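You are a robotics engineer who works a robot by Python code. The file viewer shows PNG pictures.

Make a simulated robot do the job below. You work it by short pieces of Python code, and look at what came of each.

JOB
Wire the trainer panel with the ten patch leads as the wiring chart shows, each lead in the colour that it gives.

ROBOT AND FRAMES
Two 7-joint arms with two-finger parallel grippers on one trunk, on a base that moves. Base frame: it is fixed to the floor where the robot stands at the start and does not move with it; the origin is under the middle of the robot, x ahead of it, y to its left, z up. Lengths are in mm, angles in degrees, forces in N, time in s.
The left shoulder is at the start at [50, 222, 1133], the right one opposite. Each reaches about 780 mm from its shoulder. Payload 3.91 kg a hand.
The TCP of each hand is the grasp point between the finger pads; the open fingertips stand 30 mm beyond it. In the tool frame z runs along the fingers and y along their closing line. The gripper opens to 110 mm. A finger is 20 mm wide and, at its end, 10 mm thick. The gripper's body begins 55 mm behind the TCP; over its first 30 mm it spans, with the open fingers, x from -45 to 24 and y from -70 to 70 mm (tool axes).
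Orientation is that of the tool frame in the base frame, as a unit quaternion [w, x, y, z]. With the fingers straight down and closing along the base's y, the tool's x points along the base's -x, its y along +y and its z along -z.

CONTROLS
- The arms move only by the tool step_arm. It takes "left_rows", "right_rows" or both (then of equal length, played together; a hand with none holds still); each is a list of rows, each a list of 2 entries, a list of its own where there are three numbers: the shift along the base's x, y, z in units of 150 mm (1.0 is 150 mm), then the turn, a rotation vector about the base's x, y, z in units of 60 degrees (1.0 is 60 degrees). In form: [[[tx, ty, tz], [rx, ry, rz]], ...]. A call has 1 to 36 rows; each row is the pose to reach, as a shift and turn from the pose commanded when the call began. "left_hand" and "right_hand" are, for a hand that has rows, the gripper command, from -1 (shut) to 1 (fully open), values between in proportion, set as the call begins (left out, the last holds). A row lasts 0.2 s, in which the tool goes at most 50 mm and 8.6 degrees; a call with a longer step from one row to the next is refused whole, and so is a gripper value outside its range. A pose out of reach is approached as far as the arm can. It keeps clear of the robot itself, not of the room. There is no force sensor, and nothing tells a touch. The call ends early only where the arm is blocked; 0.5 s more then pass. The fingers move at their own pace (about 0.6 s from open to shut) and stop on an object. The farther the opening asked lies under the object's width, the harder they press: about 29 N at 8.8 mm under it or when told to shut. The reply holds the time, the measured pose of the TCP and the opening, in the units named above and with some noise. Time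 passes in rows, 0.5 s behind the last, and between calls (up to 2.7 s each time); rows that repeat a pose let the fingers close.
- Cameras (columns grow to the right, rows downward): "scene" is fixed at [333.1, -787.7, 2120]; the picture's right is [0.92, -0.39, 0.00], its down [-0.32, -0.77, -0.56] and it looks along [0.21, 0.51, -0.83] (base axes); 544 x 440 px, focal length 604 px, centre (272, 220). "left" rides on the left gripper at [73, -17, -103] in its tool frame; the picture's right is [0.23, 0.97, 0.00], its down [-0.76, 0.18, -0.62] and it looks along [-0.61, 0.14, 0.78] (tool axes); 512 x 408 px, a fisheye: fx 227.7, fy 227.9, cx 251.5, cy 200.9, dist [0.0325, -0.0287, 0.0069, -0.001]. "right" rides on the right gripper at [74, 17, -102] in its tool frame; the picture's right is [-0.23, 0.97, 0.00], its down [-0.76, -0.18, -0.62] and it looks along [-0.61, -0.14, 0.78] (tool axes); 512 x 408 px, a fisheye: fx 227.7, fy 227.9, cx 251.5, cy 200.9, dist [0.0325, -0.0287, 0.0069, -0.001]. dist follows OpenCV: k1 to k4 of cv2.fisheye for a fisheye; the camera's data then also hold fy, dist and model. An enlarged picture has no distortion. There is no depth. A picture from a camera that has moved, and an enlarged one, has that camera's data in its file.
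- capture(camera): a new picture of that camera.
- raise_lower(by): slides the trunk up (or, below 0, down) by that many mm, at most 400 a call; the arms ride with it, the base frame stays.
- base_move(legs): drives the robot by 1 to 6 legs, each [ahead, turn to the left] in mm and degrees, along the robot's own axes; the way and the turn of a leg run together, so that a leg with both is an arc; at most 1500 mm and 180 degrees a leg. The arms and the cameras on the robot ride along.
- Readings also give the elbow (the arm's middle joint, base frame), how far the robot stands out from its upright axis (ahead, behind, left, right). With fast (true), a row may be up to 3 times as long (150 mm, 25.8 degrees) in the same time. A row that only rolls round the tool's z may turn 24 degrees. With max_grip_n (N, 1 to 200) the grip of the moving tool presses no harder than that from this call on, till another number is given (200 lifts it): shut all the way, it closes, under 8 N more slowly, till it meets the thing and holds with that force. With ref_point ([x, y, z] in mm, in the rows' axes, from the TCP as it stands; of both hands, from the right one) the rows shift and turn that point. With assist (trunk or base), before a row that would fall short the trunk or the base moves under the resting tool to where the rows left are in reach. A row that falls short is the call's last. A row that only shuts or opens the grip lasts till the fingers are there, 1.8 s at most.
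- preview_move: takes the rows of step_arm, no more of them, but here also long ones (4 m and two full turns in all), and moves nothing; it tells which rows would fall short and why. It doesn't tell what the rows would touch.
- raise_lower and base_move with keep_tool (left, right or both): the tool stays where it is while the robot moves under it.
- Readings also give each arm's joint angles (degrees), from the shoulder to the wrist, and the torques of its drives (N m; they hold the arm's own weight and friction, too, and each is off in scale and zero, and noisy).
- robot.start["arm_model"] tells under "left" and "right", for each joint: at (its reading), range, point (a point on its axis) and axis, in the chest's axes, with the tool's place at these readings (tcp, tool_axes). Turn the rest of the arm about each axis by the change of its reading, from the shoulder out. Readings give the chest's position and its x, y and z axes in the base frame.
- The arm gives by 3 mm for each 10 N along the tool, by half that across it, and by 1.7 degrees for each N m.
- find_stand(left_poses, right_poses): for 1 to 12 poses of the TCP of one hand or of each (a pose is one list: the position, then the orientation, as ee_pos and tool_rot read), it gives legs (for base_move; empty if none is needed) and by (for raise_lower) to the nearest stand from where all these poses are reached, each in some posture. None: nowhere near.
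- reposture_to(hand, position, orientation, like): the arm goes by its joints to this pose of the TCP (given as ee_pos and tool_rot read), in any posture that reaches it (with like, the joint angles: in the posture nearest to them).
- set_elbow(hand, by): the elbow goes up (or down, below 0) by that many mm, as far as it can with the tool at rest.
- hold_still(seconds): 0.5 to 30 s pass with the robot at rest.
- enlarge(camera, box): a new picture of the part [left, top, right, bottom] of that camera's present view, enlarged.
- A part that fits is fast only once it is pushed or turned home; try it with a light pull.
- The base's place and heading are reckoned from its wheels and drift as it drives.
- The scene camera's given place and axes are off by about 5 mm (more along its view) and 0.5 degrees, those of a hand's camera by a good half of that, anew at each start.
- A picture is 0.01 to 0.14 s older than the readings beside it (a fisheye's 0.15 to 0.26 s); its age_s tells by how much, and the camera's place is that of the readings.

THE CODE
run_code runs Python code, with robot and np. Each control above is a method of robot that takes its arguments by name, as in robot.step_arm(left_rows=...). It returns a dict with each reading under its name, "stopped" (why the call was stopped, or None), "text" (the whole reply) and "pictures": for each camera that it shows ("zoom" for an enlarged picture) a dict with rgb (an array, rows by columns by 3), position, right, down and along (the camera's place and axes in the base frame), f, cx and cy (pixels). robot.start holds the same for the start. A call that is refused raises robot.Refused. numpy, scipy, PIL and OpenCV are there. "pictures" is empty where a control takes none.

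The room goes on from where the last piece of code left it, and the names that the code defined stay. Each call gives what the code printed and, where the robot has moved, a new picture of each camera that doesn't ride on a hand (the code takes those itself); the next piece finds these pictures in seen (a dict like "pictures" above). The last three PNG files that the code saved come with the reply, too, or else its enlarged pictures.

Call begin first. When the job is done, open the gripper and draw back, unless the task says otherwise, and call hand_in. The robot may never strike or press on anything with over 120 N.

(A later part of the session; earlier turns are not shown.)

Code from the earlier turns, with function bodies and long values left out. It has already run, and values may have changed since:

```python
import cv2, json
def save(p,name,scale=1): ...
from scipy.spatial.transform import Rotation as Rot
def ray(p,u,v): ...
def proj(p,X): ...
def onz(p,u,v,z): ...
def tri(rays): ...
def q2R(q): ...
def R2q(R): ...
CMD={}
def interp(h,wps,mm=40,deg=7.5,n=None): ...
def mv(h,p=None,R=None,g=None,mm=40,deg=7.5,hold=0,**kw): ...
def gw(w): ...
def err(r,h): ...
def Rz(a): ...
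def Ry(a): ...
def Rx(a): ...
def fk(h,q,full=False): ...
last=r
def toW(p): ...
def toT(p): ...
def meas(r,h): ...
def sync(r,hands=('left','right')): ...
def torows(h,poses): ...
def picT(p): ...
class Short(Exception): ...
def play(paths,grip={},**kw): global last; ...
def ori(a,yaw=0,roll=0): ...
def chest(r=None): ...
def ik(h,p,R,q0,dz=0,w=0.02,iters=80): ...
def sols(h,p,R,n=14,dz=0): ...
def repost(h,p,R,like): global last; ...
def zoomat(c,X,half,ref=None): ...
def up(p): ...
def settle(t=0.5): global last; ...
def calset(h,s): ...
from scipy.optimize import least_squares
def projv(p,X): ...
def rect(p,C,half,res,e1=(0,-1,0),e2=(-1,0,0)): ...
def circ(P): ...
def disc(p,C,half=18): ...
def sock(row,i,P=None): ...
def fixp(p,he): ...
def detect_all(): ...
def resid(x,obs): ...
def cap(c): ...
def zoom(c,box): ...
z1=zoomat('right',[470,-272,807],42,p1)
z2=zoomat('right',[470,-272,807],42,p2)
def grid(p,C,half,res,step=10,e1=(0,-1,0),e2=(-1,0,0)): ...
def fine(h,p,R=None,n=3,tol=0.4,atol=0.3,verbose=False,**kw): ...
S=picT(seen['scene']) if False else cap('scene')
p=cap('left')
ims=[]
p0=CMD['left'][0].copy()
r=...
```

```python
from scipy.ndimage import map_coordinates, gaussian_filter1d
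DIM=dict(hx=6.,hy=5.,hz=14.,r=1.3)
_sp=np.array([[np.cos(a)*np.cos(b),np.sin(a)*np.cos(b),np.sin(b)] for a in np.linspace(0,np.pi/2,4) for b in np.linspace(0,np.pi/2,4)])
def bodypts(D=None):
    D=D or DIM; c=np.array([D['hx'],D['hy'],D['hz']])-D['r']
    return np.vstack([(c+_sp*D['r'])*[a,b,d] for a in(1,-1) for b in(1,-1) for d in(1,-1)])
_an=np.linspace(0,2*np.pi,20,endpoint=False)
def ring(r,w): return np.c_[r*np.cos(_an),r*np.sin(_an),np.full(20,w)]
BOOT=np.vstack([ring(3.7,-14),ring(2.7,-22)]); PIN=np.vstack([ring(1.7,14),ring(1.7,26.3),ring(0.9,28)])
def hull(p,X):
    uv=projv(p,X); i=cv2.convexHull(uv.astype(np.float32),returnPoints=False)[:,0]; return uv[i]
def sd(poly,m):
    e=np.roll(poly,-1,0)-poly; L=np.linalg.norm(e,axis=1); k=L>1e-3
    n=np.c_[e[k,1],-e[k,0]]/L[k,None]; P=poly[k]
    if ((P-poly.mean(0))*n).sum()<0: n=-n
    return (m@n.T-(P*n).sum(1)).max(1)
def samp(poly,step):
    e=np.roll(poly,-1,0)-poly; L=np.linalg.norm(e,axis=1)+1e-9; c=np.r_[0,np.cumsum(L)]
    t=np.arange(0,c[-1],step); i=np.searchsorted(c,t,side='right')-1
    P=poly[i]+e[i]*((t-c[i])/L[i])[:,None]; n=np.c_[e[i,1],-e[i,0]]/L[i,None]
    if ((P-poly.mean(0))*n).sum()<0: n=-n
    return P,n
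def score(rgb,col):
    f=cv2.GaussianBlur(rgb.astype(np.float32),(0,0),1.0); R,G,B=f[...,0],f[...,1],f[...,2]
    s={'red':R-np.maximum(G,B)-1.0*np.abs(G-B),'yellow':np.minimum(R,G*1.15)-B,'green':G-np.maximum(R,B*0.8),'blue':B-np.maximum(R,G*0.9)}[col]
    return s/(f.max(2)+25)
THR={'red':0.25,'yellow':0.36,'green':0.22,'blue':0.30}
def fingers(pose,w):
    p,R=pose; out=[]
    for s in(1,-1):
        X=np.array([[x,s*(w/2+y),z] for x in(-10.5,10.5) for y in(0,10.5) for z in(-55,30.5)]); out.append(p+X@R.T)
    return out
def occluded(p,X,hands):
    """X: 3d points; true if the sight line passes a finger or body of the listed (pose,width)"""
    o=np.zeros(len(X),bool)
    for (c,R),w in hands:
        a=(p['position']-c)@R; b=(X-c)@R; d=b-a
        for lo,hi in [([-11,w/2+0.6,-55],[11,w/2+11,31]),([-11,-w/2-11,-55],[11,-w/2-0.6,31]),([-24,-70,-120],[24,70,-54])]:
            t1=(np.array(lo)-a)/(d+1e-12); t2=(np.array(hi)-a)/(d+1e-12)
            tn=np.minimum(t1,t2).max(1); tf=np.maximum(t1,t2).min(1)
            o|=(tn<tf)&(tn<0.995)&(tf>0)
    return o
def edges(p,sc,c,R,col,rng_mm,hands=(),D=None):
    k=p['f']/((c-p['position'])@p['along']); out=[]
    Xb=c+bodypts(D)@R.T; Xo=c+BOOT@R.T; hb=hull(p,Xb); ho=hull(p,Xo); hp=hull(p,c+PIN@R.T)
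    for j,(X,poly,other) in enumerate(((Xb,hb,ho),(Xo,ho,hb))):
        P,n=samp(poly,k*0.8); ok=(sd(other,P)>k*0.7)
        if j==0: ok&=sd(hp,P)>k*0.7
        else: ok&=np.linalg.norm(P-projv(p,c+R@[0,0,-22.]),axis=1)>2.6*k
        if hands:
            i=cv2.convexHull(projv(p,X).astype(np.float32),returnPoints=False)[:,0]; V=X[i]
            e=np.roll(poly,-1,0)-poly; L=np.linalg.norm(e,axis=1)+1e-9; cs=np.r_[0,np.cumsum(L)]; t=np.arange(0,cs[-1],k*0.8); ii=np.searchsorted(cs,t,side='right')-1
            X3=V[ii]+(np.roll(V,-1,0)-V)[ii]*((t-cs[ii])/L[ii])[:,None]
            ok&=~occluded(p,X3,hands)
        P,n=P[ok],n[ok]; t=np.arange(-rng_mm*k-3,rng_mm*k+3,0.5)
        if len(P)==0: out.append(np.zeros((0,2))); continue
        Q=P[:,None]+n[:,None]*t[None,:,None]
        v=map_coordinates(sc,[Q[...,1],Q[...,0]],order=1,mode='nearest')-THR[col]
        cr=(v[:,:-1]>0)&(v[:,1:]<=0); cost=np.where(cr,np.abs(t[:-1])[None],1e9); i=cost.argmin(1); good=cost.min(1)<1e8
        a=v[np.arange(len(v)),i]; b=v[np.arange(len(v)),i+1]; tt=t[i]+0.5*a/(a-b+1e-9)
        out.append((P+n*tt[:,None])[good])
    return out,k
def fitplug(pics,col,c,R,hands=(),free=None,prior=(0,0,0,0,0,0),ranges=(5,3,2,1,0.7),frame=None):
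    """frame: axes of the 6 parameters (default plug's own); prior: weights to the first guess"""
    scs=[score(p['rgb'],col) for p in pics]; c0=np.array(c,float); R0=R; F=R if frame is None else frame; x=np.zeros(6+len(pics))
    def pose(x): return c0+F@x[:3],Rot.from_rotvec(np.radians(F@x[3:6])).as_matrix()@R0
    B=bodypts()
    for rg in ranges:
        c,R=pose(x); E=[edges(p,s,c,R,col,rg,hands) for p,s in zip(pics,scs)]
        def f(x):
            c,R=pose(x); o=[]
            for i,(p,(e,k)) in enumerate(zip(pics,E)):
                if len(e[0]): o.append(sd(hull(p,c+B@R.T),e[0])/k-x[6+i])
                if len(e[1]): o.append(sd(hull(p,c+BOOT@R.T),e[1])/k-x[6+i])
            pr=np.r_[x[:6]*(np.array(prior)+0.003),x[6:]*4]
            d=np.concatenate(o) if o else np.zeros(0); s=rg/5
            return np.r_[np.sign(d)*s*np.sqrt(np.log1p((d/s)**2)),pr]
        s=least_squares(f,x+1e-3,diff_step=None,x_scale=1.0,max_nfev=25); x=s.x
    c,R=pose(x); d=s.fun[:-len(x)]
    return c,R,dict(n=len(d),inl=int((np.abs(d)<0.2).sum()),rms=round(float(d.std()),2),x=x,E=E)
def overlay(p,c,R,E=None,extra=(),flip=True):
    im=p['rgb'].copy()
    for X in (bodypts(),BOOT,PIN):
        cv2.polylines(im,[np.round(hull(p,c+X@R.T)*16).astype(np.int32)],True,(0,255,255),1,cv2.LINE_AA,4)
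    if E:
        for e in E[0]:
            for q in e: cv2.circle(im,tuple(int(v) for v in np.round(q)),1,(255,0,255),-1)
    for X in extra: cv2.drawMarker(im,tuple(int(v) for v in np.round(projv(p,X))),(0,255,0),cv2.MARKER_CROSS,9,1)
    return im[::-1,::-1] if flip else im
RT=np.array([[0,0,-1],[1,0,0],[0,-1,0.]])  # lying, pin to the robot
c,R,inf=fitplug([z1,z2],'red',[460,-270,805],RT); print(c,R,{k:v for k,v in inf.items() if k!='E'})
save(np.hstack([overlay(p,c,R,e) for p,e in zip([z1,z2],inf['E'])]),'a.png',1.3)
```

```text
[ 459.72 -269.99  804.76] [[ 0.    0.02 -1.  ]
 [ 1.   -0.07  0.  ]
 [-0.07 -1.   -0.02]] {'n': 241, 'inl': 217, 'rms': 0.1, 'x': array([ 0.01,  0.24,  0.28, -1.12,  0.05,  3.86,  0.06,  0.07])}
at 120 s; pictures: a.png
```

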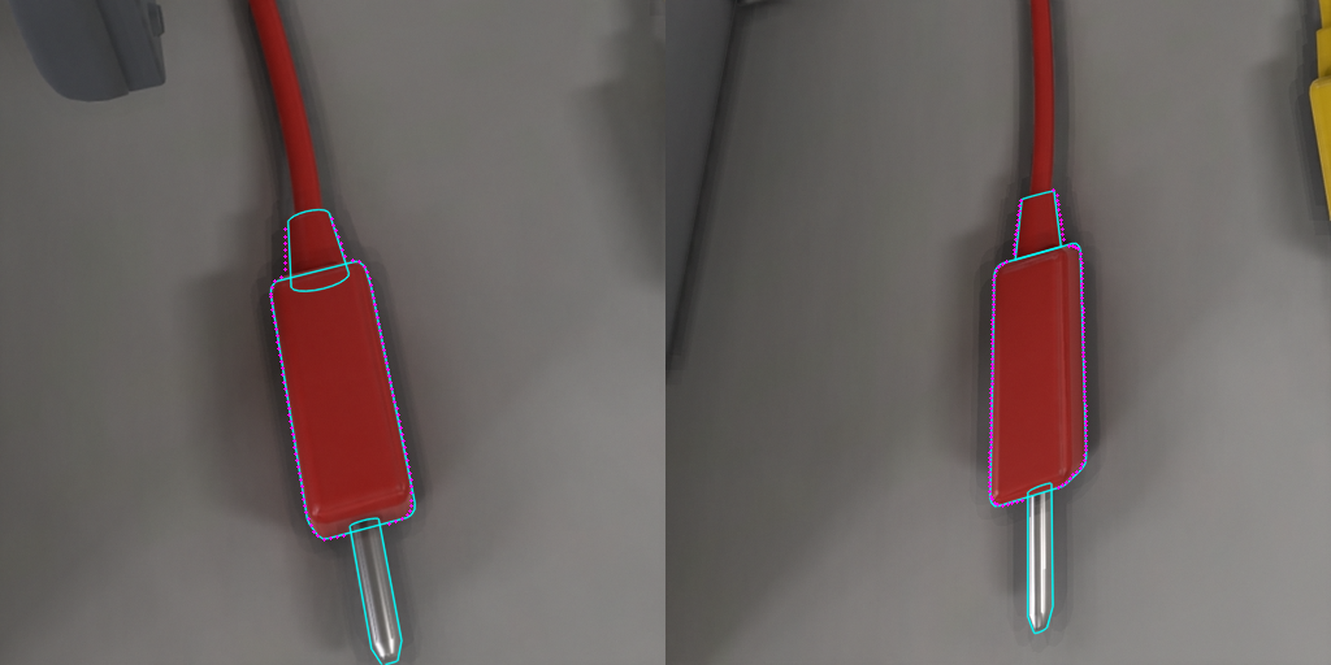

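```python
def blob(p,col,X,minfrac=0.3):
    k=p['f']/((np.array(X)-p['position'])@p['along']); m=(score(p['rgb'],col)>THR[col]).astype(np.uint8)
    n=max(3,int(k*7.5)); m=cv2.morphologyEx(m,cv2.MORPH_OPEN,cv2.getStructuringElement(cv2.MORPH_ELLIPSE,(n,n)))
    N,lab,st,ce=cv2.connectedComponentsWithStats(m); u=projv(p,X)
    c=[(np.linalg.norm(ce[i]-u),i) for i in range(1,N) if st[i,4]>minfrac*28*11*k*k]
    if not c: return None
    return ce[min(c)[1]]
def hangR(yaw): return Rz(yaw)@np.array([[0,1,0],[1,0,0],[0,0,-1.]])   # x: 12 mm side, z: pin
def desc(c,R):
    yaw=np.degrees(np.arctan2(-R[0,0],R[1,0])); return 'c %s tip %s tilt %s yaw %.1f'%(c,c+28*R[:,2],np.degrees(np.arcsin(R[:2,2])),yaw)
X=np.array([510,0,1010.])
za=zoomat('left',X,42); 
mv('left',[430,60,1040],ori(55,-10)); settle(1)
zb=zoomat('left',X,55)
X,e=tri([ray(z,*blob(z,'red',X)) for z in (za,zb)]); print(X,e)
c,R,inf=fitplug([za,zb],'red',X,hangR(10)); print(desc(c,R),inf['n'],inf['inl'],inf['rms'],inf['x'])
save(np.hstack([overlay(p,c,R,e) for p,e in zip([za,zb],inf['E'])]),'a.png',1.3)
print(meas(last,'right'))
```

```text
Traceback (most recent call last):
  File "code21", line 16, in <module>
    X,e=tri([ray(z,*blob(z,'red',X)) for z in (za,zb)]); print(X,e)
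             ~~~^^^^^^^^^^^^^^^^^^^^
TypeError: Value after * must be an iterable, not NoneType
at 123 s; pictures: scene, 167_zoom.png, 171_zoom.png
```

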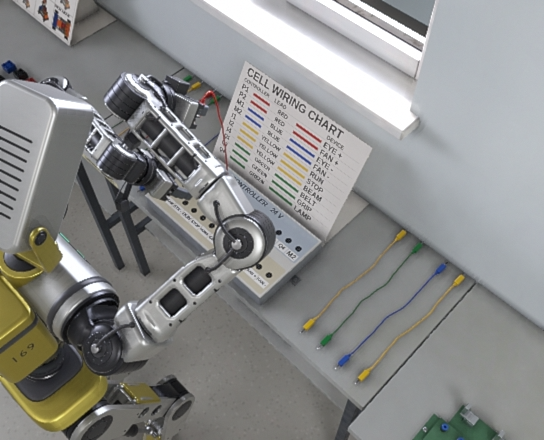

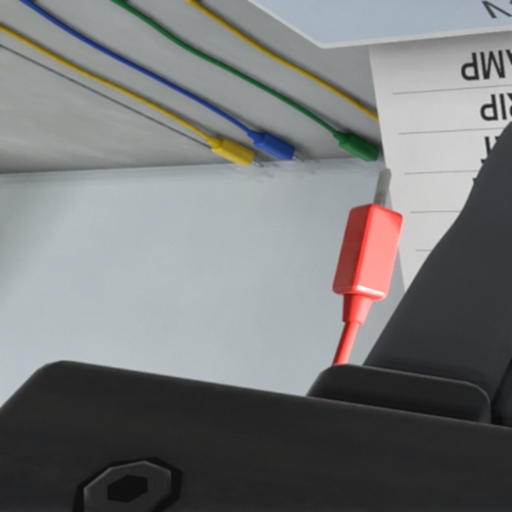

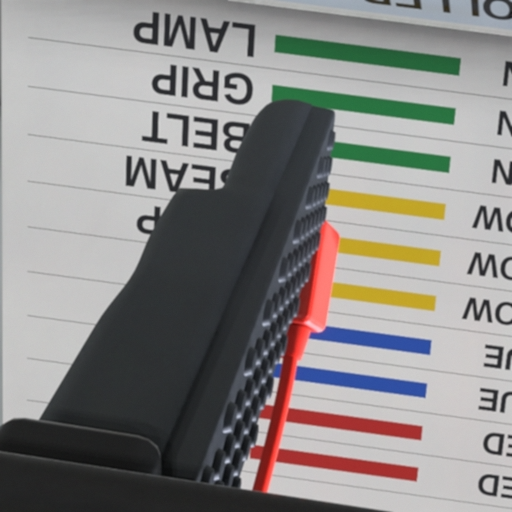

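```python
X,e=tri([ray(za,367,252),ray(zb,310,278)]); print(X,e)
mv('left',X+[-70,5,25],ori(55,0)); settle(1)
zb=zoomat('left',X,50)
X,e=tri([ray(z,*blob(z,'red',X)) for z in (za,zb)]); print(X,e)
c,R,inf=fitplug([za,zb],'red',X,hangR(10)); print(desc(c,R),inf['n'],inf['inl'],inf['rms'],inf['x'])
save(np.hstack([overlay(p,c,R,e) for p,e in zip([za,zb],inf['E'])]),'a.png',1.3)
print(meas(last,'right'))
```

```text
[ 532.92    0.55 1001.09] [2.28, 2.28]
[533.66  -0.45 999.05] [2.04, 2.04]
c [533.75  -0.86 998.82] tip [532.4   -1.96 970.87] tilt [-2.76 -2.26] yaw 2.3 183 152 0.12 [-0.41  0.01  0.23  2.99 -1.95  7.73  0.01 -0.15]
(array([ 460.7,  -10.7, 1310.2]), array([[-0.7 , -0.17,  0.7 ],
       [-0.12,  0.99,  0.12],
       [-0.71, -0.01, -0.71]]))
at 125 s; pictures: scene, a.png
```

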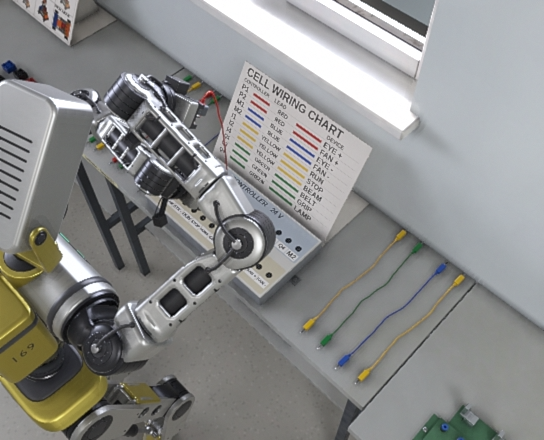

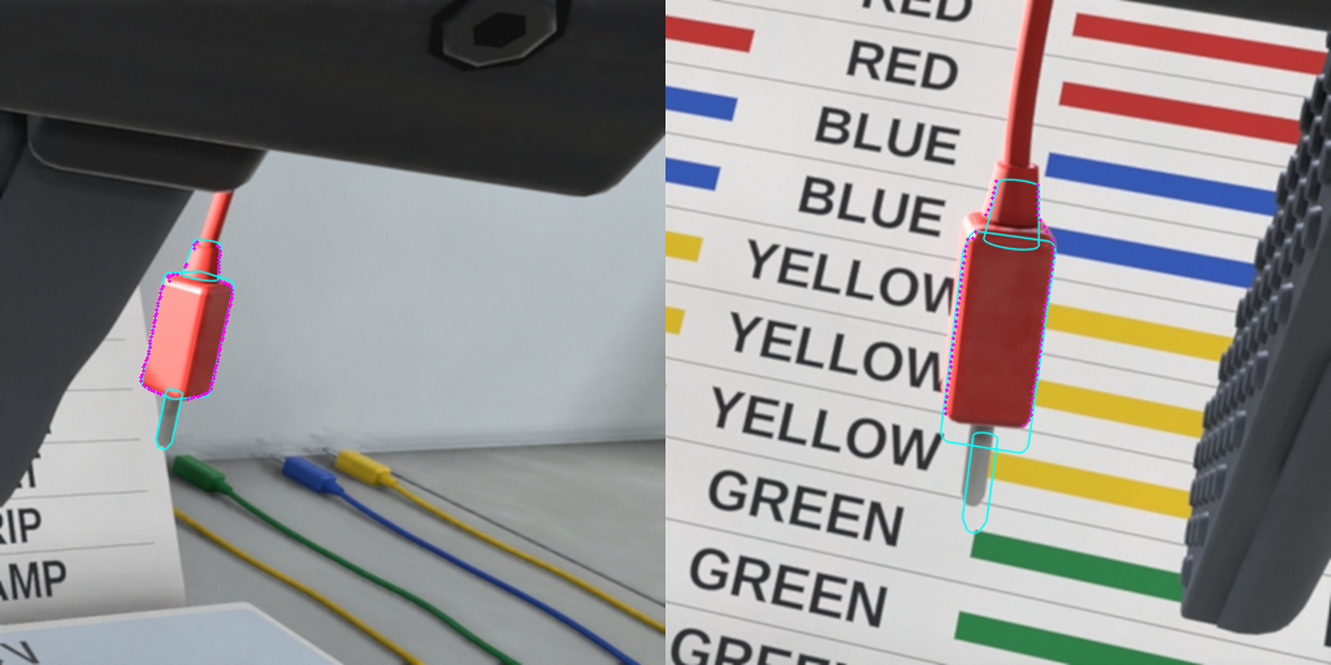

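```python
AG=62
def grasp_tcp(c,Rp,Rt): return c-5*Rp[:,2]-22*Rt[:,2]
def hands(r=None):
    r=r or last; return [(meas(r,h),r[h+'_gripper_width']) for h in('left','right')]
def look1(h,col,c,R,half=48,prior=(0,0,0,.05,.05,0),useblob=True):
    z=zoomat(h,c,half)
    if useblob:
        b=blob(z,col,c)
        if b is not None:
            o,d=ray(z,*b); c=o+d*np.linalg.norm(c-o)
    c,R,inf=fitplug([z],col,c,R,hands=hands(),prior=prior)
    print(h,desc(c,R),inf['n'],inf['inl'],inf['rms'],'bias %.2f'%inf['x'][6])
    return c,R,overlay(z,c,R,inf['E'][0]),z
c,R,o1,_=look1('left','red',c,hangR(5))
Rt=ori(AG,3)
mv('left',grasp_tcp(c,R,Rt)-[30,0,0],Rt,g=gw(40),mm=15); settle(1)
c,R,o2,_=look1('left','red',c,R)
save(np.hstack([o1,o2]),'a.png',1.3)
```

```text
left c [541.44  -0.11 998.89] tip [541.26  -1.05 970.91] tilt [-0.37 -1.93] yaw 6.0 99 91 0.09 bias -0.01
left c [538.1    0.55 999.34] tip [537.17  -0.36 971.37] tilt [-1.9  -1.86] yaw 7.4 97 89 0.11 bias 0.01
at 127 s; pictures: scene, a.png
```

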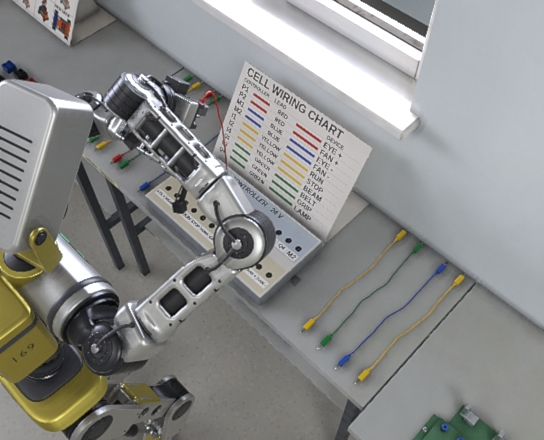

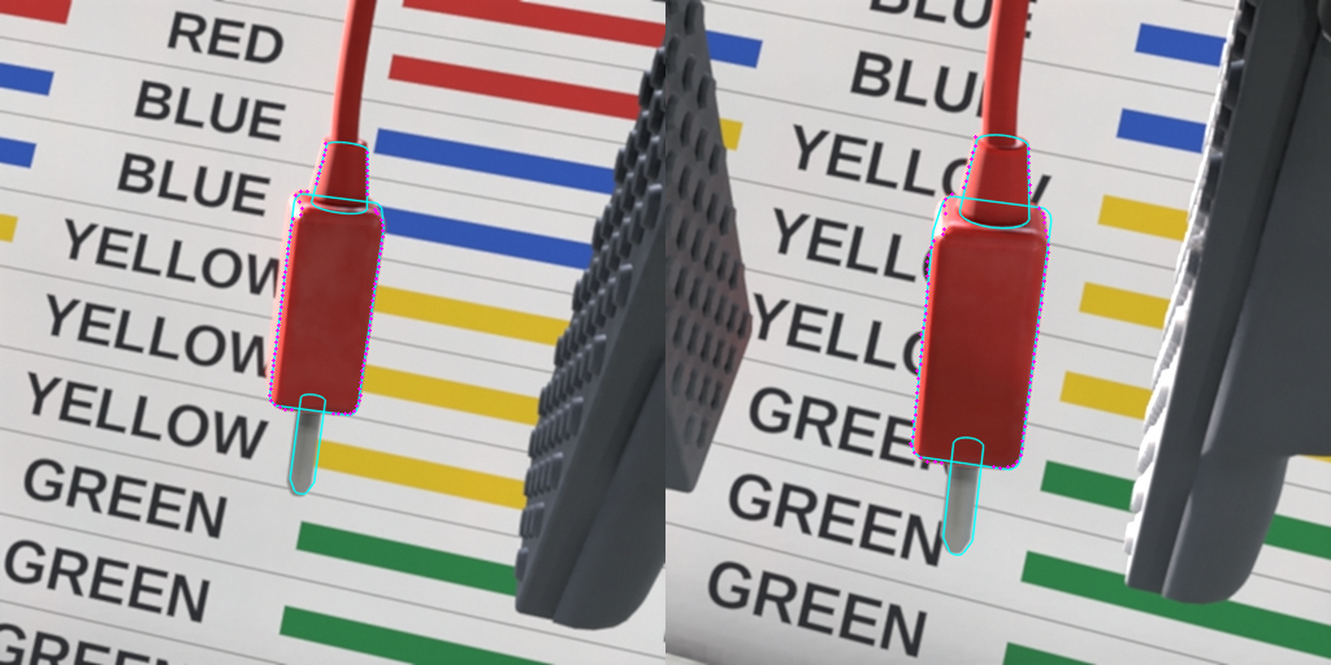

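```python
Rt=ori(AG,5)
sync(last,['left'])
r=mv('left',grasp_tcp(c,R,Rt),Rt,g=gw(30),mm=8,hold=2); print(err(r,'left'))
c,R,o1,_=look1('left','red',c,R)
def inhand(h,c,R,r=None):
    p,Rt=meas(r or last,h); return Rt.T@(c-p),Rt.T@R
print(inhand('left',c,R))
r=mv('left',g=-1,hold=4); print(r['left_gripper_width'])
c,R,o2,zz=look1('left','red',c,R,useblob=False); print(inhand('left',c,R))
save(np.hstack([o1,o2]),'a.png',1.3)
```

```text
(array([ 0.26,  0.58, -1.26]), array([ 0.24, -0.19,  0.2 ]))
left c [ 544.61    1.87 1000.3 ] tip [541.14   0.73 972.54] tilt [-7.12 -2.34] yaw 13.1 100 93 0.1 bias -0.02
(array([-3.98, -0.09, 27.33]), array([[ 0.13, -0.8 ,  0.58],
       [ 0.99,  0.13, -0.03],
       [-0.05,  0.58,  0.81]]))
11.0
left c [548.33   4.12 998.74] tip [544.95   3.05 970.97] tilt [-6.95 -2.18] yaw 1.5 28 27 0.09 bias -0.00
(array([-6.67,  1.76, 30.53]), array([[-0.04, -0.82,  0.58],
       [ 1.  , -0.07, -0.03],
       [ 0.06,  0.58,  0.82]]))
at 130 s; pictures: scene, a.png
```

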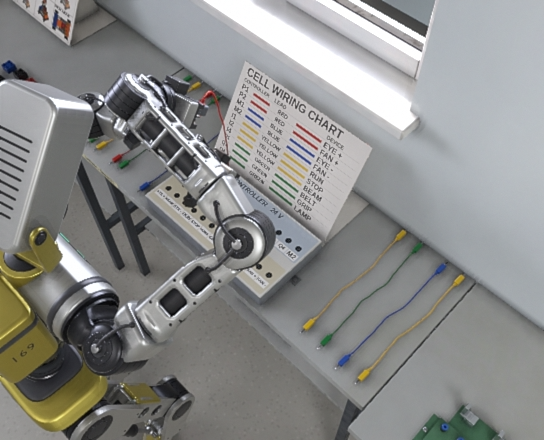

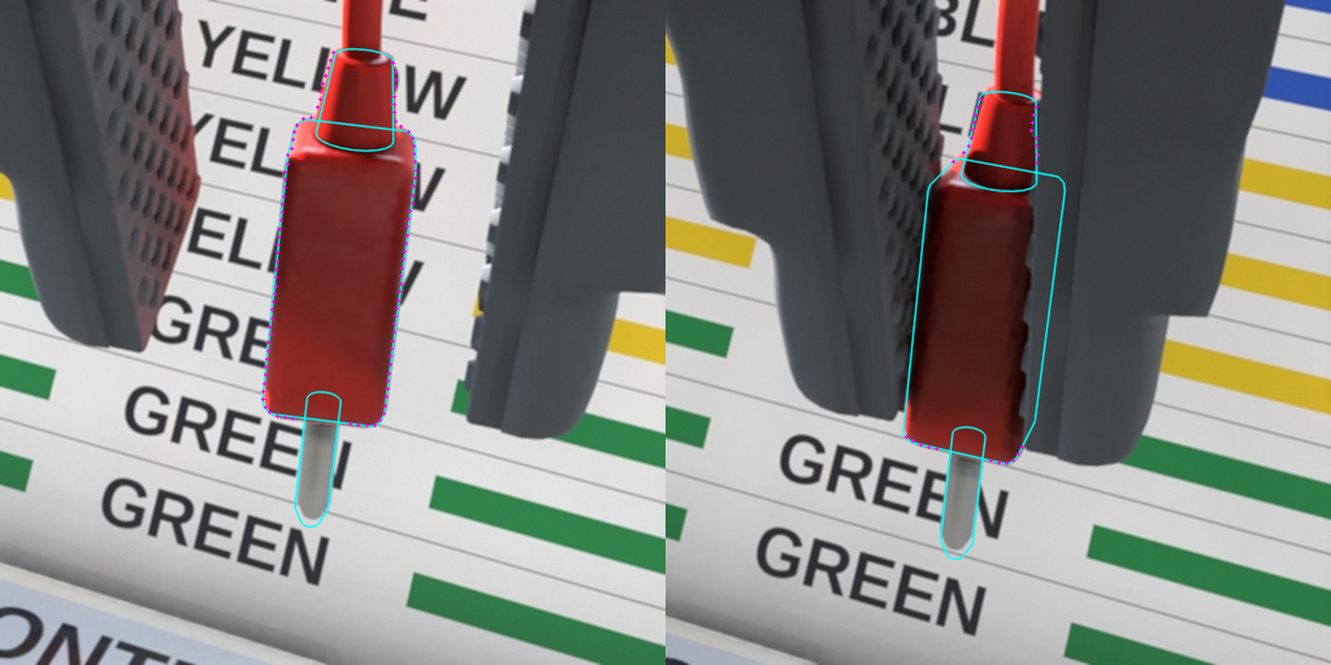

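```python
mv('right',[500,-150,1230],ori(55,35),mm=25)
r=mv('right',[540,-150,1070],ori(62,55),mm=25); settle(1); print(r['right_joint angles'])
p=cap('right'); save(up(p),'a.png',1.5)
zs=zoomat('right',c,42,p); zo=zoomat('left',c,48)
c,R,inf=fitplug([zo,zs],'red',c,R,hands=hands()); print(desc(c,R),inf['n'],inf['inl'],inf['rms'],inf['x']); print(inhand('left',c,R))
save(np.hstack([overlay(p,c,R,e) for p,e in zip([zo,zs],inf['E'])]),'b.png',1.3)
```

```text
[87.3, 48.3, -70.8, 99.8, 92.4, -79.3, -3.5]
c [548.4    4.06 997.97] tip [549.15   4.31 969.98] tilt [1.54 0.5 ] yaw 5.3 33 28 0.11 [-0.03  0.15  0.77 -8.63  2.19 -3.88 -0.   -0.  ]
(array([-6.38,  1.65, 31.16]), array([[ 0.  , -0.89,  0.45],
       [ 1.  ,  0.  ,  0.  ],
       [-0.  ,  0.45,  0.89]]))
at 135 s; pictures: scene, a.png, b.png
```

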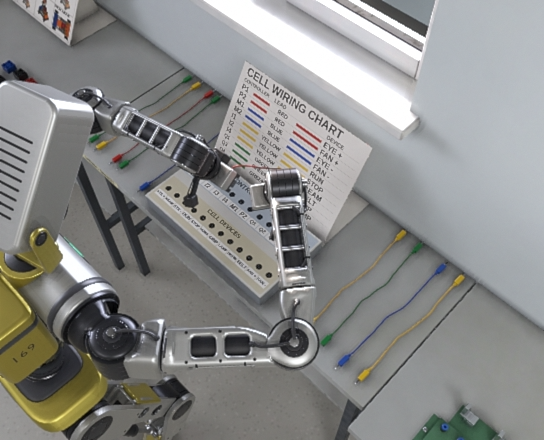

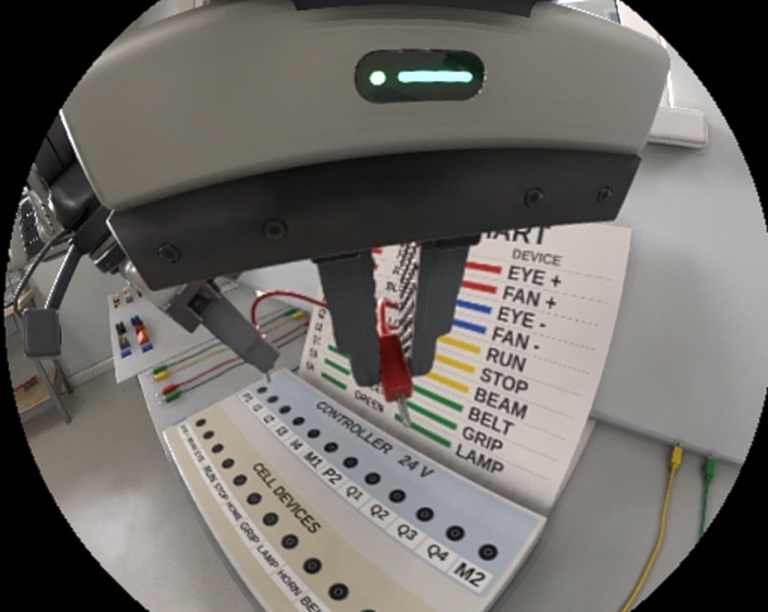

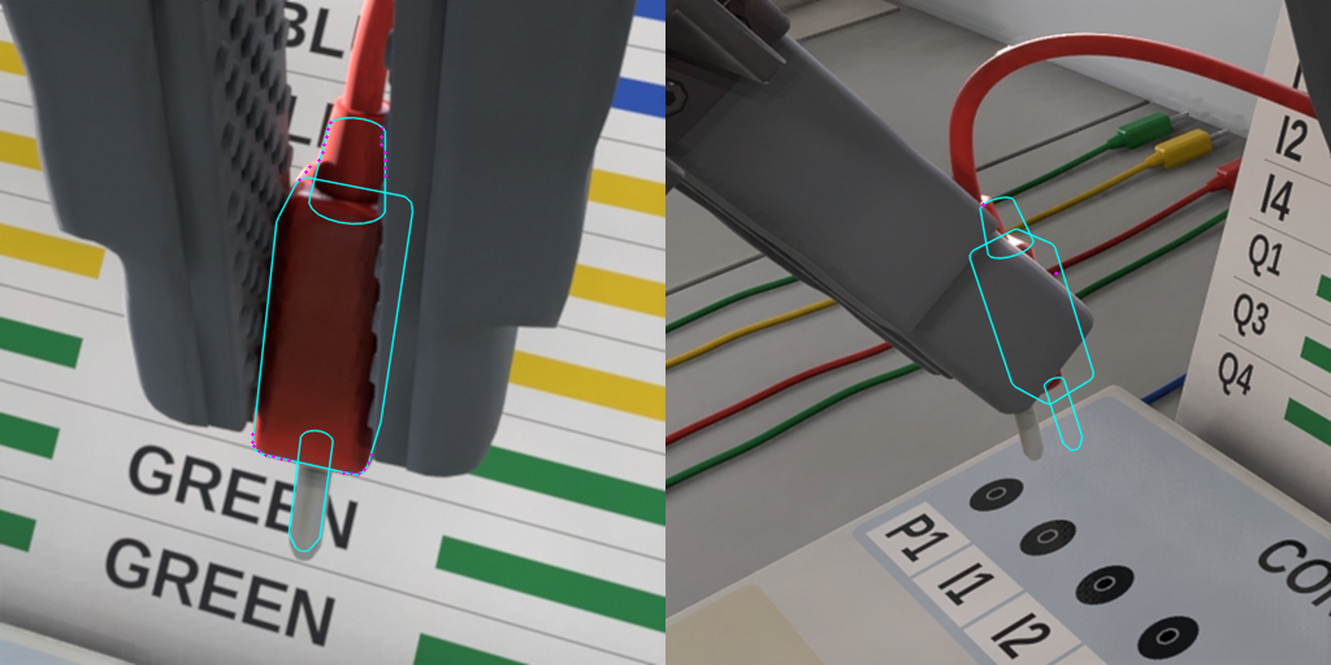

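```python
def unflip(u,v,s=1.3,k=0,W=512): return (W-1-((u+0.5)/s-0.5-k*W),W-1-((v+0.5)/s-0.5))
tip,e=tri([ray(zo,*unflip(305,554)),ray(zs,*unflip(1034,457,k=1))]); print(tip,e,inhand('left',tip,R)[0])
bt,e=tri([ray(zo,*unflip(364,106)),ray(zs,*unflip(972,200,k=1))]); print(bt,e,inhand('left',bt,R)[0],np.linalg.norm(bt-tip))
pl,Rl=meas(last,'left')
cor=[pl+Rl@[x,y,30] for x in(-10,10) for y in(5.5,-5.5,-15.5)]
c=tip+(bt-tip)/np.linalg.norm(bt-tip)*28; w=(tip-bt)/np.linalg.norm(bt-tip); e1=Rl[:,1]-w*(w@Rl[:,1]); e1/=np.linalg.norm(e1); R=np.c_[e1,np.cross(w,e1),w]
print(desc(c,R))
save(np.hstack([overlay(p,c,R,None,cor) for p in [zo,zs]]),'b.png',1.5)
```

```text
[541.46   2.01 974.46] [0.8, 0.8] [10.98  0.14 48.51]
[ 543.81    2.41 1023.66] [0.52, 0.52] [-14.37   0.52   6.28] 49.25753086923655
c [ 542.79    2.24 1002.43] tip [541.46   2.01 974.46] tilt [-2.73 -0.47] yaw 5.2
at 135 s; pictures: b.png
```

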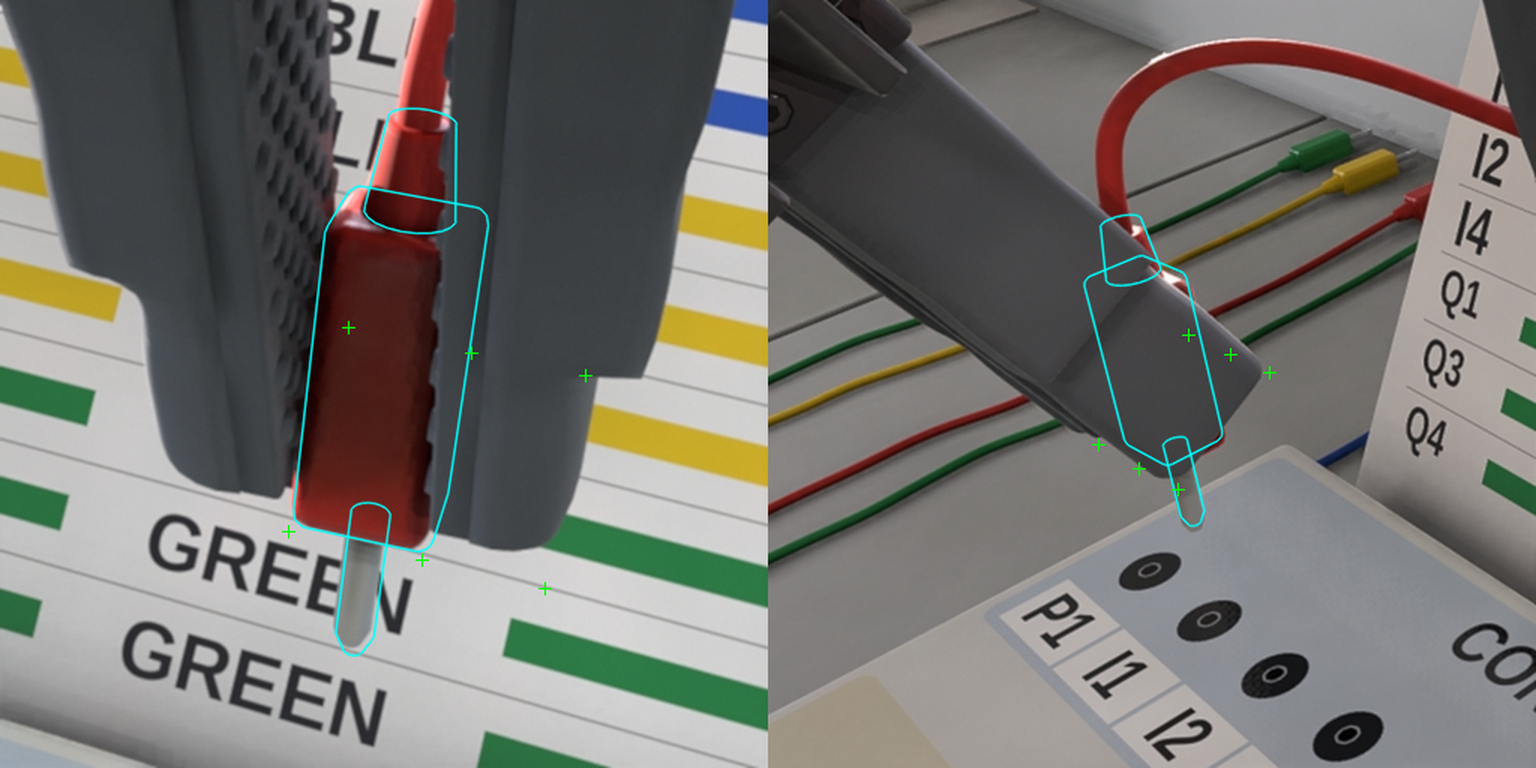

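```python
HOLD={}
HOLD['left']=inhand('left',c,R)
def both(pl,Rl,pr,Rr,mm=25,deg=7.5,grip={},hold=0):
    n=max(len(interp('left',[(pl,Rl)],mm,deg)),len(interp('right',[(pr,Rr)],mm,deg)))
    a=interp('left',[(pl,Rl)],n=n); b=interp('right',[(pr,Rr)],n=n)
    return play({'left':a+[a[-1]]*hold,'right':b+[b[-1]]*hold},grip)
for p,Rr in [([490,30,1290],ori(62,-30)),([490,30,1290],ori(70,-40))]:
    print(ik('left',p,Rr,last['left_joint angles']))
print(ik('right',[500,0,1020],ori(30,15),last['right_joint angles']))
r=both([490,40,1200],ori(65,-25),[530,-120,1050],ori(45,35))
r=both([485,30,1290],ori(65,-30),[520,-50,1060],ori(30,20)); settle(1)
print(r['left_joint angles'],r['right_joint angles'])
save(np.hstack([up(cap('left')),up(cap('right'))]),'a.png',1.3)
save(zoomat('scene',[520,0,1180],75,S),'b.png',1.3)
```

```text
(array([127.3 ,  20.12, -81.7 ,  81.12, 106.16, -91.94,  36.88]), np.float64(1.1685730102154867e-15), np.float64(23.06295887483735), array([ 312.87,  313.83, 1330.8 ]))
(array([127.43,  16.42, -83.12,  71.76, 113.15, -97.44,  22.46]), np.float64(7.533271485375141e-16), np.float64(17.564941708379948), array([ 316.64,  295.17, 1333.83]))
(array([ 73.76,  26.41, -83.02, 124.35,  18.66, -86.44,  78.87]), np.float64(1.3350814131571743e-15), np.float64(19.650481179986713), array([ 353.01, -328.93, 1080.21]))
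[118.7, 16.8, -68.6, 79.5, 97.9, -103.1, 38.7] [75.9, 38.8, -75.5, 126.9, 29.5, -76.0, 67.9]
at 139 s; pictures: scene, a.png, b.png
```

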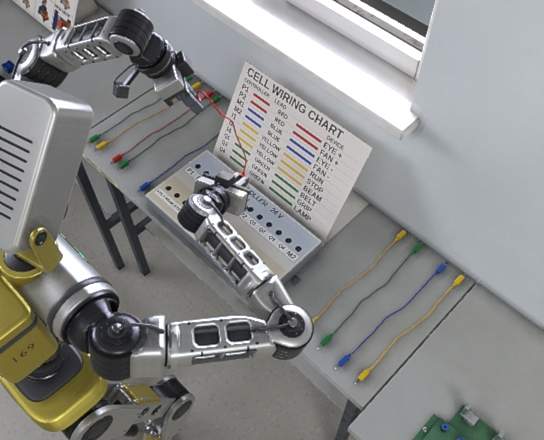

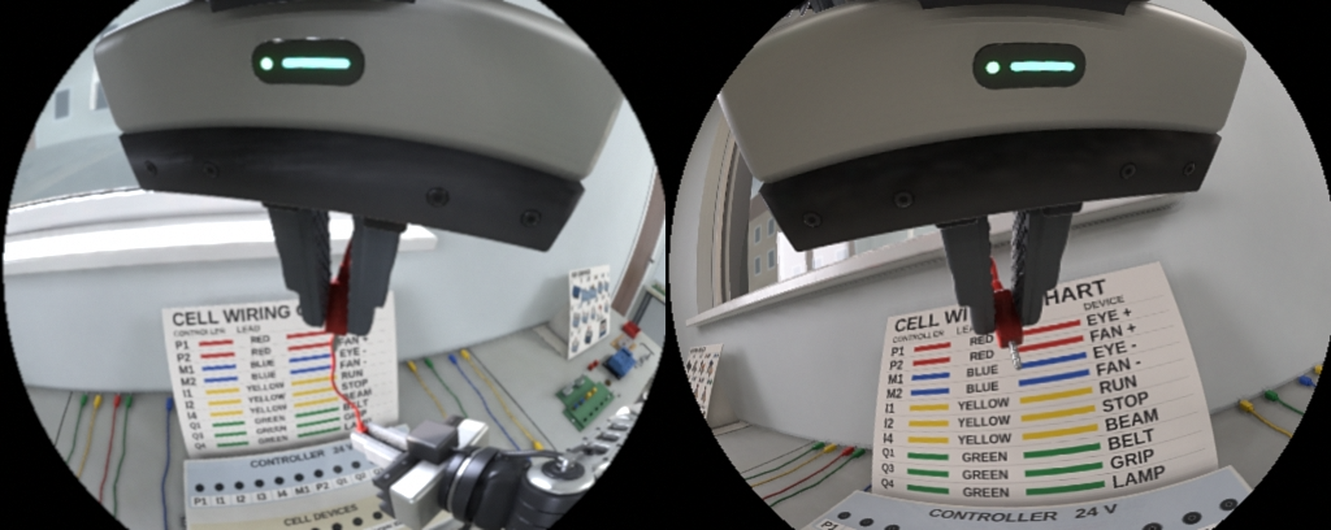

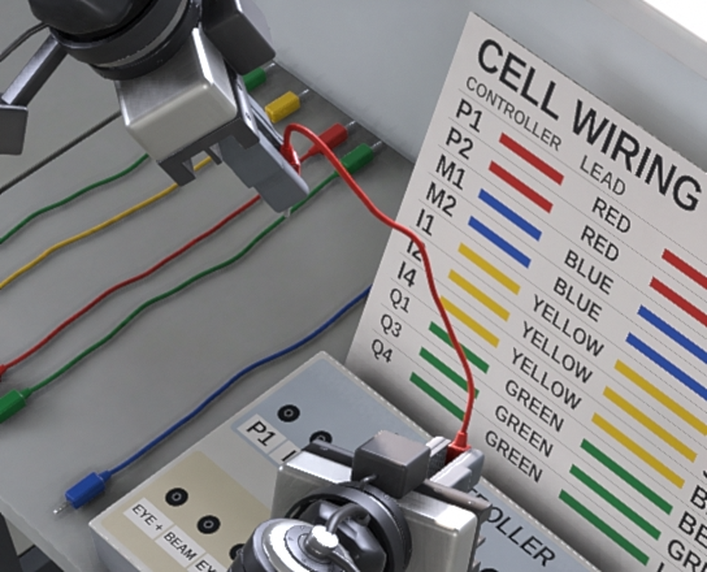

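```python
Rr=ori(25,10); A=np.array([530,3,1018.])
mv('right',A-27.5*Rr[:,2],Rr,mm=20)
r=mv('right',g=gw(60),hold=3)
mv('right',CMD['right'][0]+[-35,-5,5],mm=15)
r=mv('right',[460,-10,1030],ori(62,5),mm=20); settle(3); print(r['right_joint angles'])
ims=[];pr=cap('right');pl=cap('left')
for i in range(4):
    z=zoomat('right',A,55,pr); z2=zoomat('left',A,42,pl); ims.append(np.vstack([up(z),up(z2)])); 
    b1,b2=blob(z,'red',A),blob(z2,'red',A)
    if b1 is not None and b2 is not None: print(last['time'],tri([ray(z,*b1),ray(z2,*b2)]))
    settle(0.5)
save(np.hstack(ims),'a.png',0.7)
```

```text
[80.7, 18.9, -72.4, 115.0, 59.0, -105.1, 81.1]
147.2 (array([ 519.43,  -11.48, 1008.72]), [0.27, 0.27])
147.7 (array([ 519.34,  -11.48, 1008.78]), [0.29, 0.29])
148.2 (array([ 519.39,  -11.49, 1008.75]), [0.31, 0.31])
148.7 (array([ 519.42,  -11.47, 1008.75]), [0.28, 0.28])
at 149 s; pictures: scene, a.png
```

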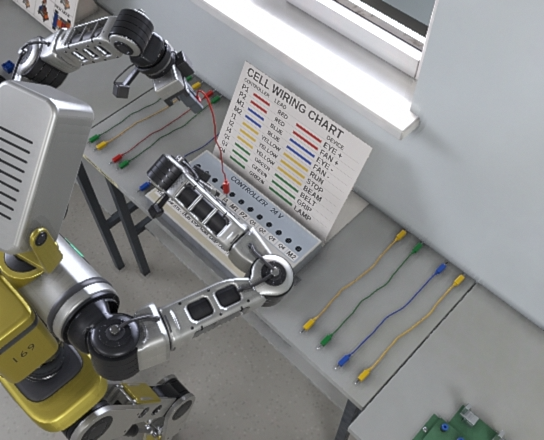

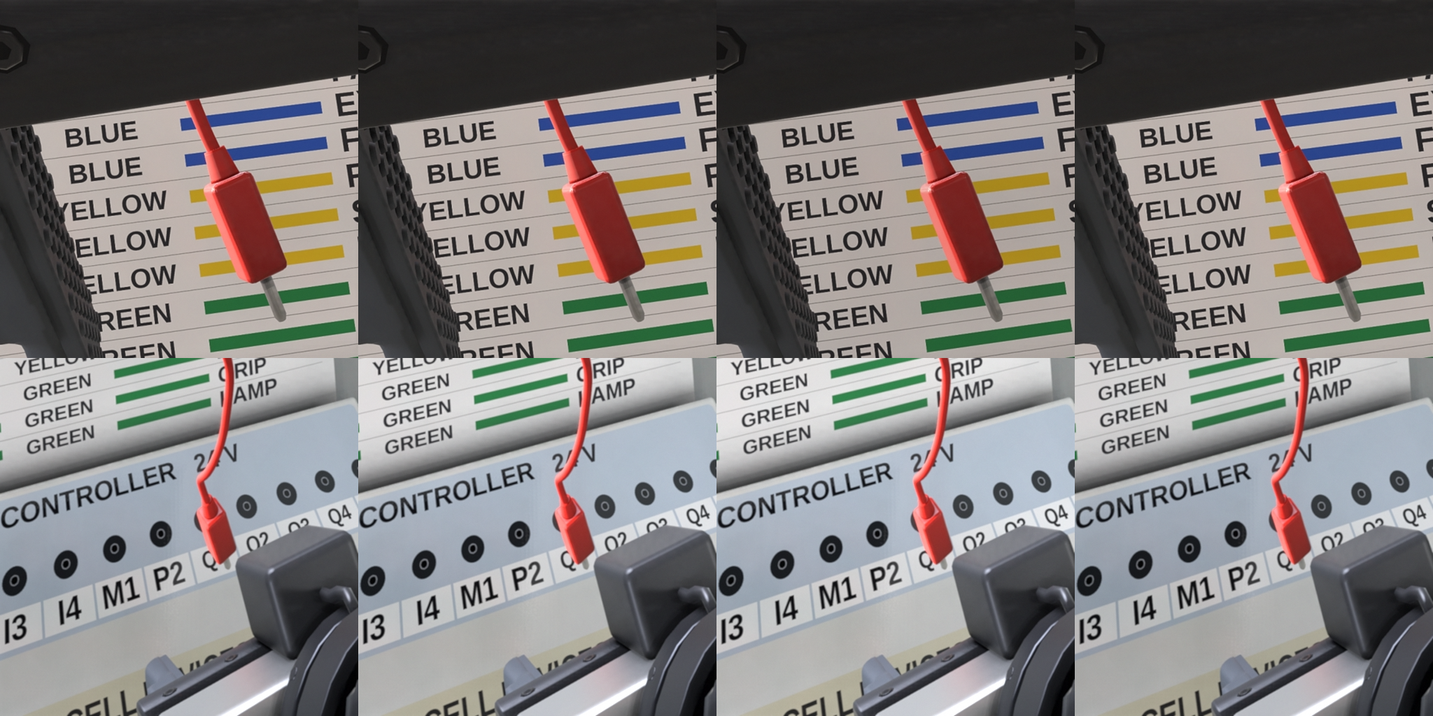

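```python
def look2(h,col,c,R,halfs=(50,42),useblob=True,ranges=(5,3,2,1,0.7)):
    o='left' if h=='right' else 'right'
    zs=[zoomat(h,c,halfs[0]),zoomat(o,c,halfs[1])]
    if useblob:
        bs=[blob(z,col,c) for z in zs]
        if all(b is not None for b in bs):
            X,e=tri([ray(z,*b) for z,b in zip(zs,bs)]); print(' blobs',X,e)
            if e[0]<3: 
                c=X; zs[1]['position']=zs[1]['position']+(X-ray(zs[1],*bs[1])[0]-ray(zs[1],*bs[1])[1]*((X-zs[1]['position'])@ray(zs[1],*bs[1])[1]))*2
                c,_=tri([ray(z,*b) for z,b in zip(zs,bs)])
        else: print(' blob missing',[b is not None for b in bs])
    c,R,inf=fitplug(zs,col,c,R,hands=hands(),prior=(0,0,0,.01,.01,0.005),ranges=ranges)
    print(h,desc(c,R),inf['n'],inf['inl'],inf['rms'],inf['x'][6:])
    return c,R,np.hstack([overlay(p,c,R,e) for p,e in zip(zs,inf['E'])]),zs
c,R,o,zs=look2('right','red',np.array([519,-11,1008.]),hangR(0)); save(o,'a.png',1.3)
```

```text
blobs [ 519.3   -11.46 1008.74] [0.27, 0.27]
right c [ 518.9   -11.37 1007.89] tip [511.48 -18.53 981.86] tilt [-15.38 -14.82] yaw 17.9 190 155 0.14 [-0.05  0.08]
at 149 s; pictures: a.png
```

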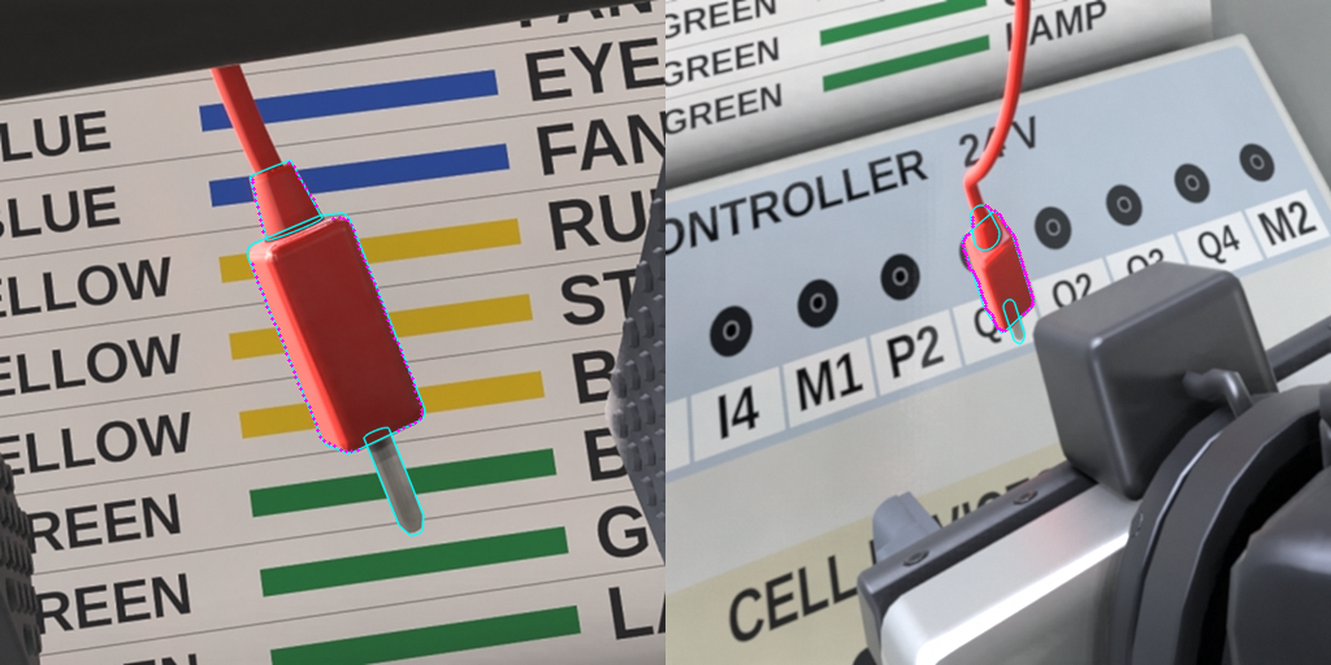

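```python
def grasp_R(Rp,a=AG): return Rp@hangR(0).T@ori(a)
Rt=grasp_R(R); pt=grasp_tcp(c,R,Rt); print(pt,Rt,last['trunk travel left (down, up)'],chest()[0])
for dz in (0,40,80):
    print(dz,ik('right',pt,Rt,last['right_joint angles'],dz), ik('left',*CMD['left'],last['left_joint angles'],dz))
print(robot.preview_move(right_rows=torows('right',interp('right',[(pt-[30,0,0],Rt),(pt,Rt)])))['text'])
```

```text
[ 515.93   -7.57 1033.97] [[-0.93 -0.3   0.2 ]
 [-0.33  0.94 -0.11]
 [-0.15 -0.17 -0.97]] [-399.0, 84.0] [  37.85    6.71 1155.7 ]
0 (array([106.17,  11.32, -99.01,  85.43,  93.51, -88.71,  54.25]), np.float64(8.469742665449069e-16), np.float64(26.288170369666943), array([ 373.23, -253.99, 1234.92])) (array([128.23,  19.1 , -82.73,  79.4 , 108.75, -93.97,  36.23]), np.float64(1.0642784056820644e-15), np.float64(21.02951069430445), array([ 311.84,  308.07, 1335.76]))
40 (array([100.65,  11.59, -99.23,  86.61,  88.17, -87.  ,  56.  ]), np.float64(8.881972211551965e-16), np.float64(28.00472682016715), array([ 379.36, -255.33, 1247.07])) (array([124.35,  21.86, -83.43,  87.28, 105.87, -90.25,  39.99]), np.float64(1.2757327398980275e-15), np.float64(24.75045643517477), array([ 320.25,  321.8 , 1357.62]))
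80 (array([ 94.69,  11.63, -99.08,  86.7 ,  82.4 , -85.7 ,  57.09]), np.float64(8.911388094090538e-16), np.float64(29.30214422872973), array([ 383.09, -255.53, 1256.57])) (array([120.31,  24.  , -84.41,  93.9 , 102.28, -86.82,  43.35]), np.float64(7.694850374702429e-16), np.float64(28.182333706177246), array([ 328.09,  332.3 , 1378.7 ]))
every row is in reach
at 149 s; pictures: scene
```

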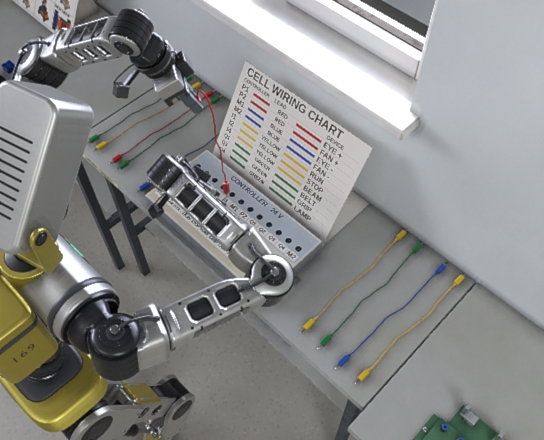

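```python
def grasp_tcp(c,Rp,Rt): return c-5*Rp[:,2]-21*Rt[:,2]
Rt=grasp_R(R,56); pt=grasp_tcp(c,R,Rt)
sync(last,['right'])
mv('right',pt+28*R[:,1]*np.sign(-R[0,1]),Rt,g=gw(36),mm=15)
r=mv('right',pt,Rt,mm=8,hold=2); print(err(r,'right'))
c2,R2,o,z=look1('right','red',c,R,useblob=False,prior=(0,0.5,0,.05,.05,0)); print(inhand('right',c2,R2)); save(o,'a.png',1.3)
save(zoomat('scene',c,37,S),'b.png',1.3)
```

```text
(array([ 0.75, -1.05, -0.35]), array([ 0.31, -0.02, -0.1 ]))
right c [ 518.1    -9.26 1007.17] tip [510.62 -15.56 980.93] tilt [-15.48 -13.01] yaw 26.1 12 10 0.15 bias 0.00
(array([ 3.28,  3.38, 24.8 ]), array([[ 0.12, -0.82,  0.55],
       [ 0.99,  0.16,  0.03],
       [-0.11,  0.54,  0.83]]))
at 152 s; pictures: scene, a.png, b.png
```

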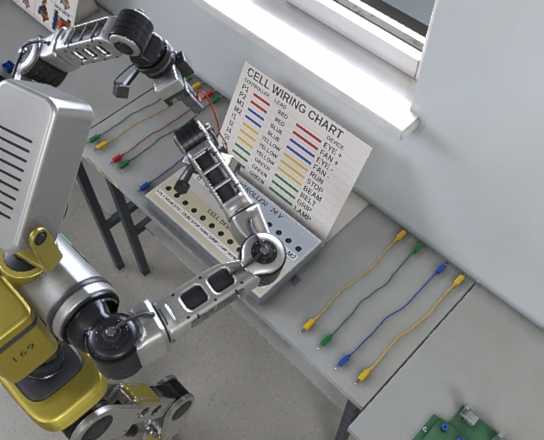

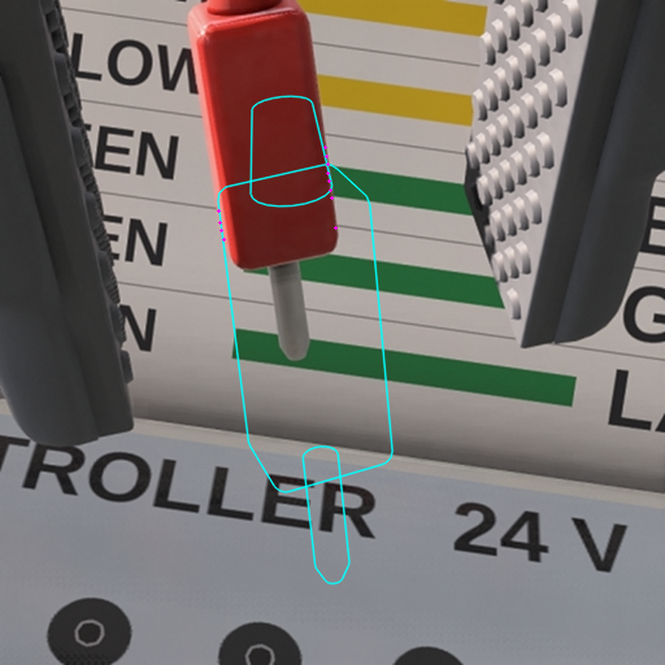

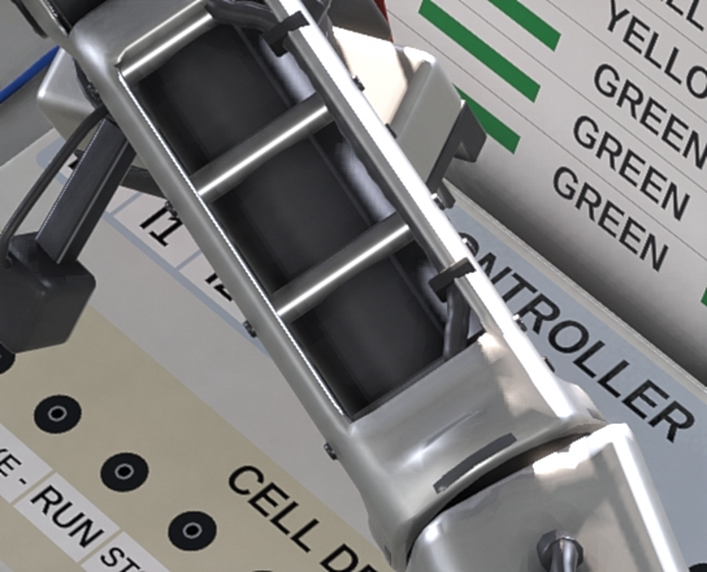

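```python
mv('right',CMD['right'][0]+[-30,-10,-5],mm=10)
mv('right',[455,-20,1030],ori(58,10),g=gw(60),mm=15); settle(3)
c,R,o,zs=look2('right','red',c,R); save(o,'a.png',1.3)
def held(h,r=None):
    p,Rt=meas(r or last,h); return p+Rt@HOLD[h][0],Rt@HOLD[h][1]
cl,Rl=held('left'); save(overlay(zoomat('left',cl,48),cl,Rl),'b.png',1.2); print(last['left_gripper_width'])
```

```text
blobs [ 518.8    -8.41 1007.17] [0.69, 0.69]
right c [ 518.66   -7.7  1006.77] tip [511.27 -14.63 980.66] tilt [-15.3  -14.33] yaw 16.0 191 166 0.13 [ 0.03 -0.03]
11.0
at 158 s; pictures: scene, a.png, b.png
```

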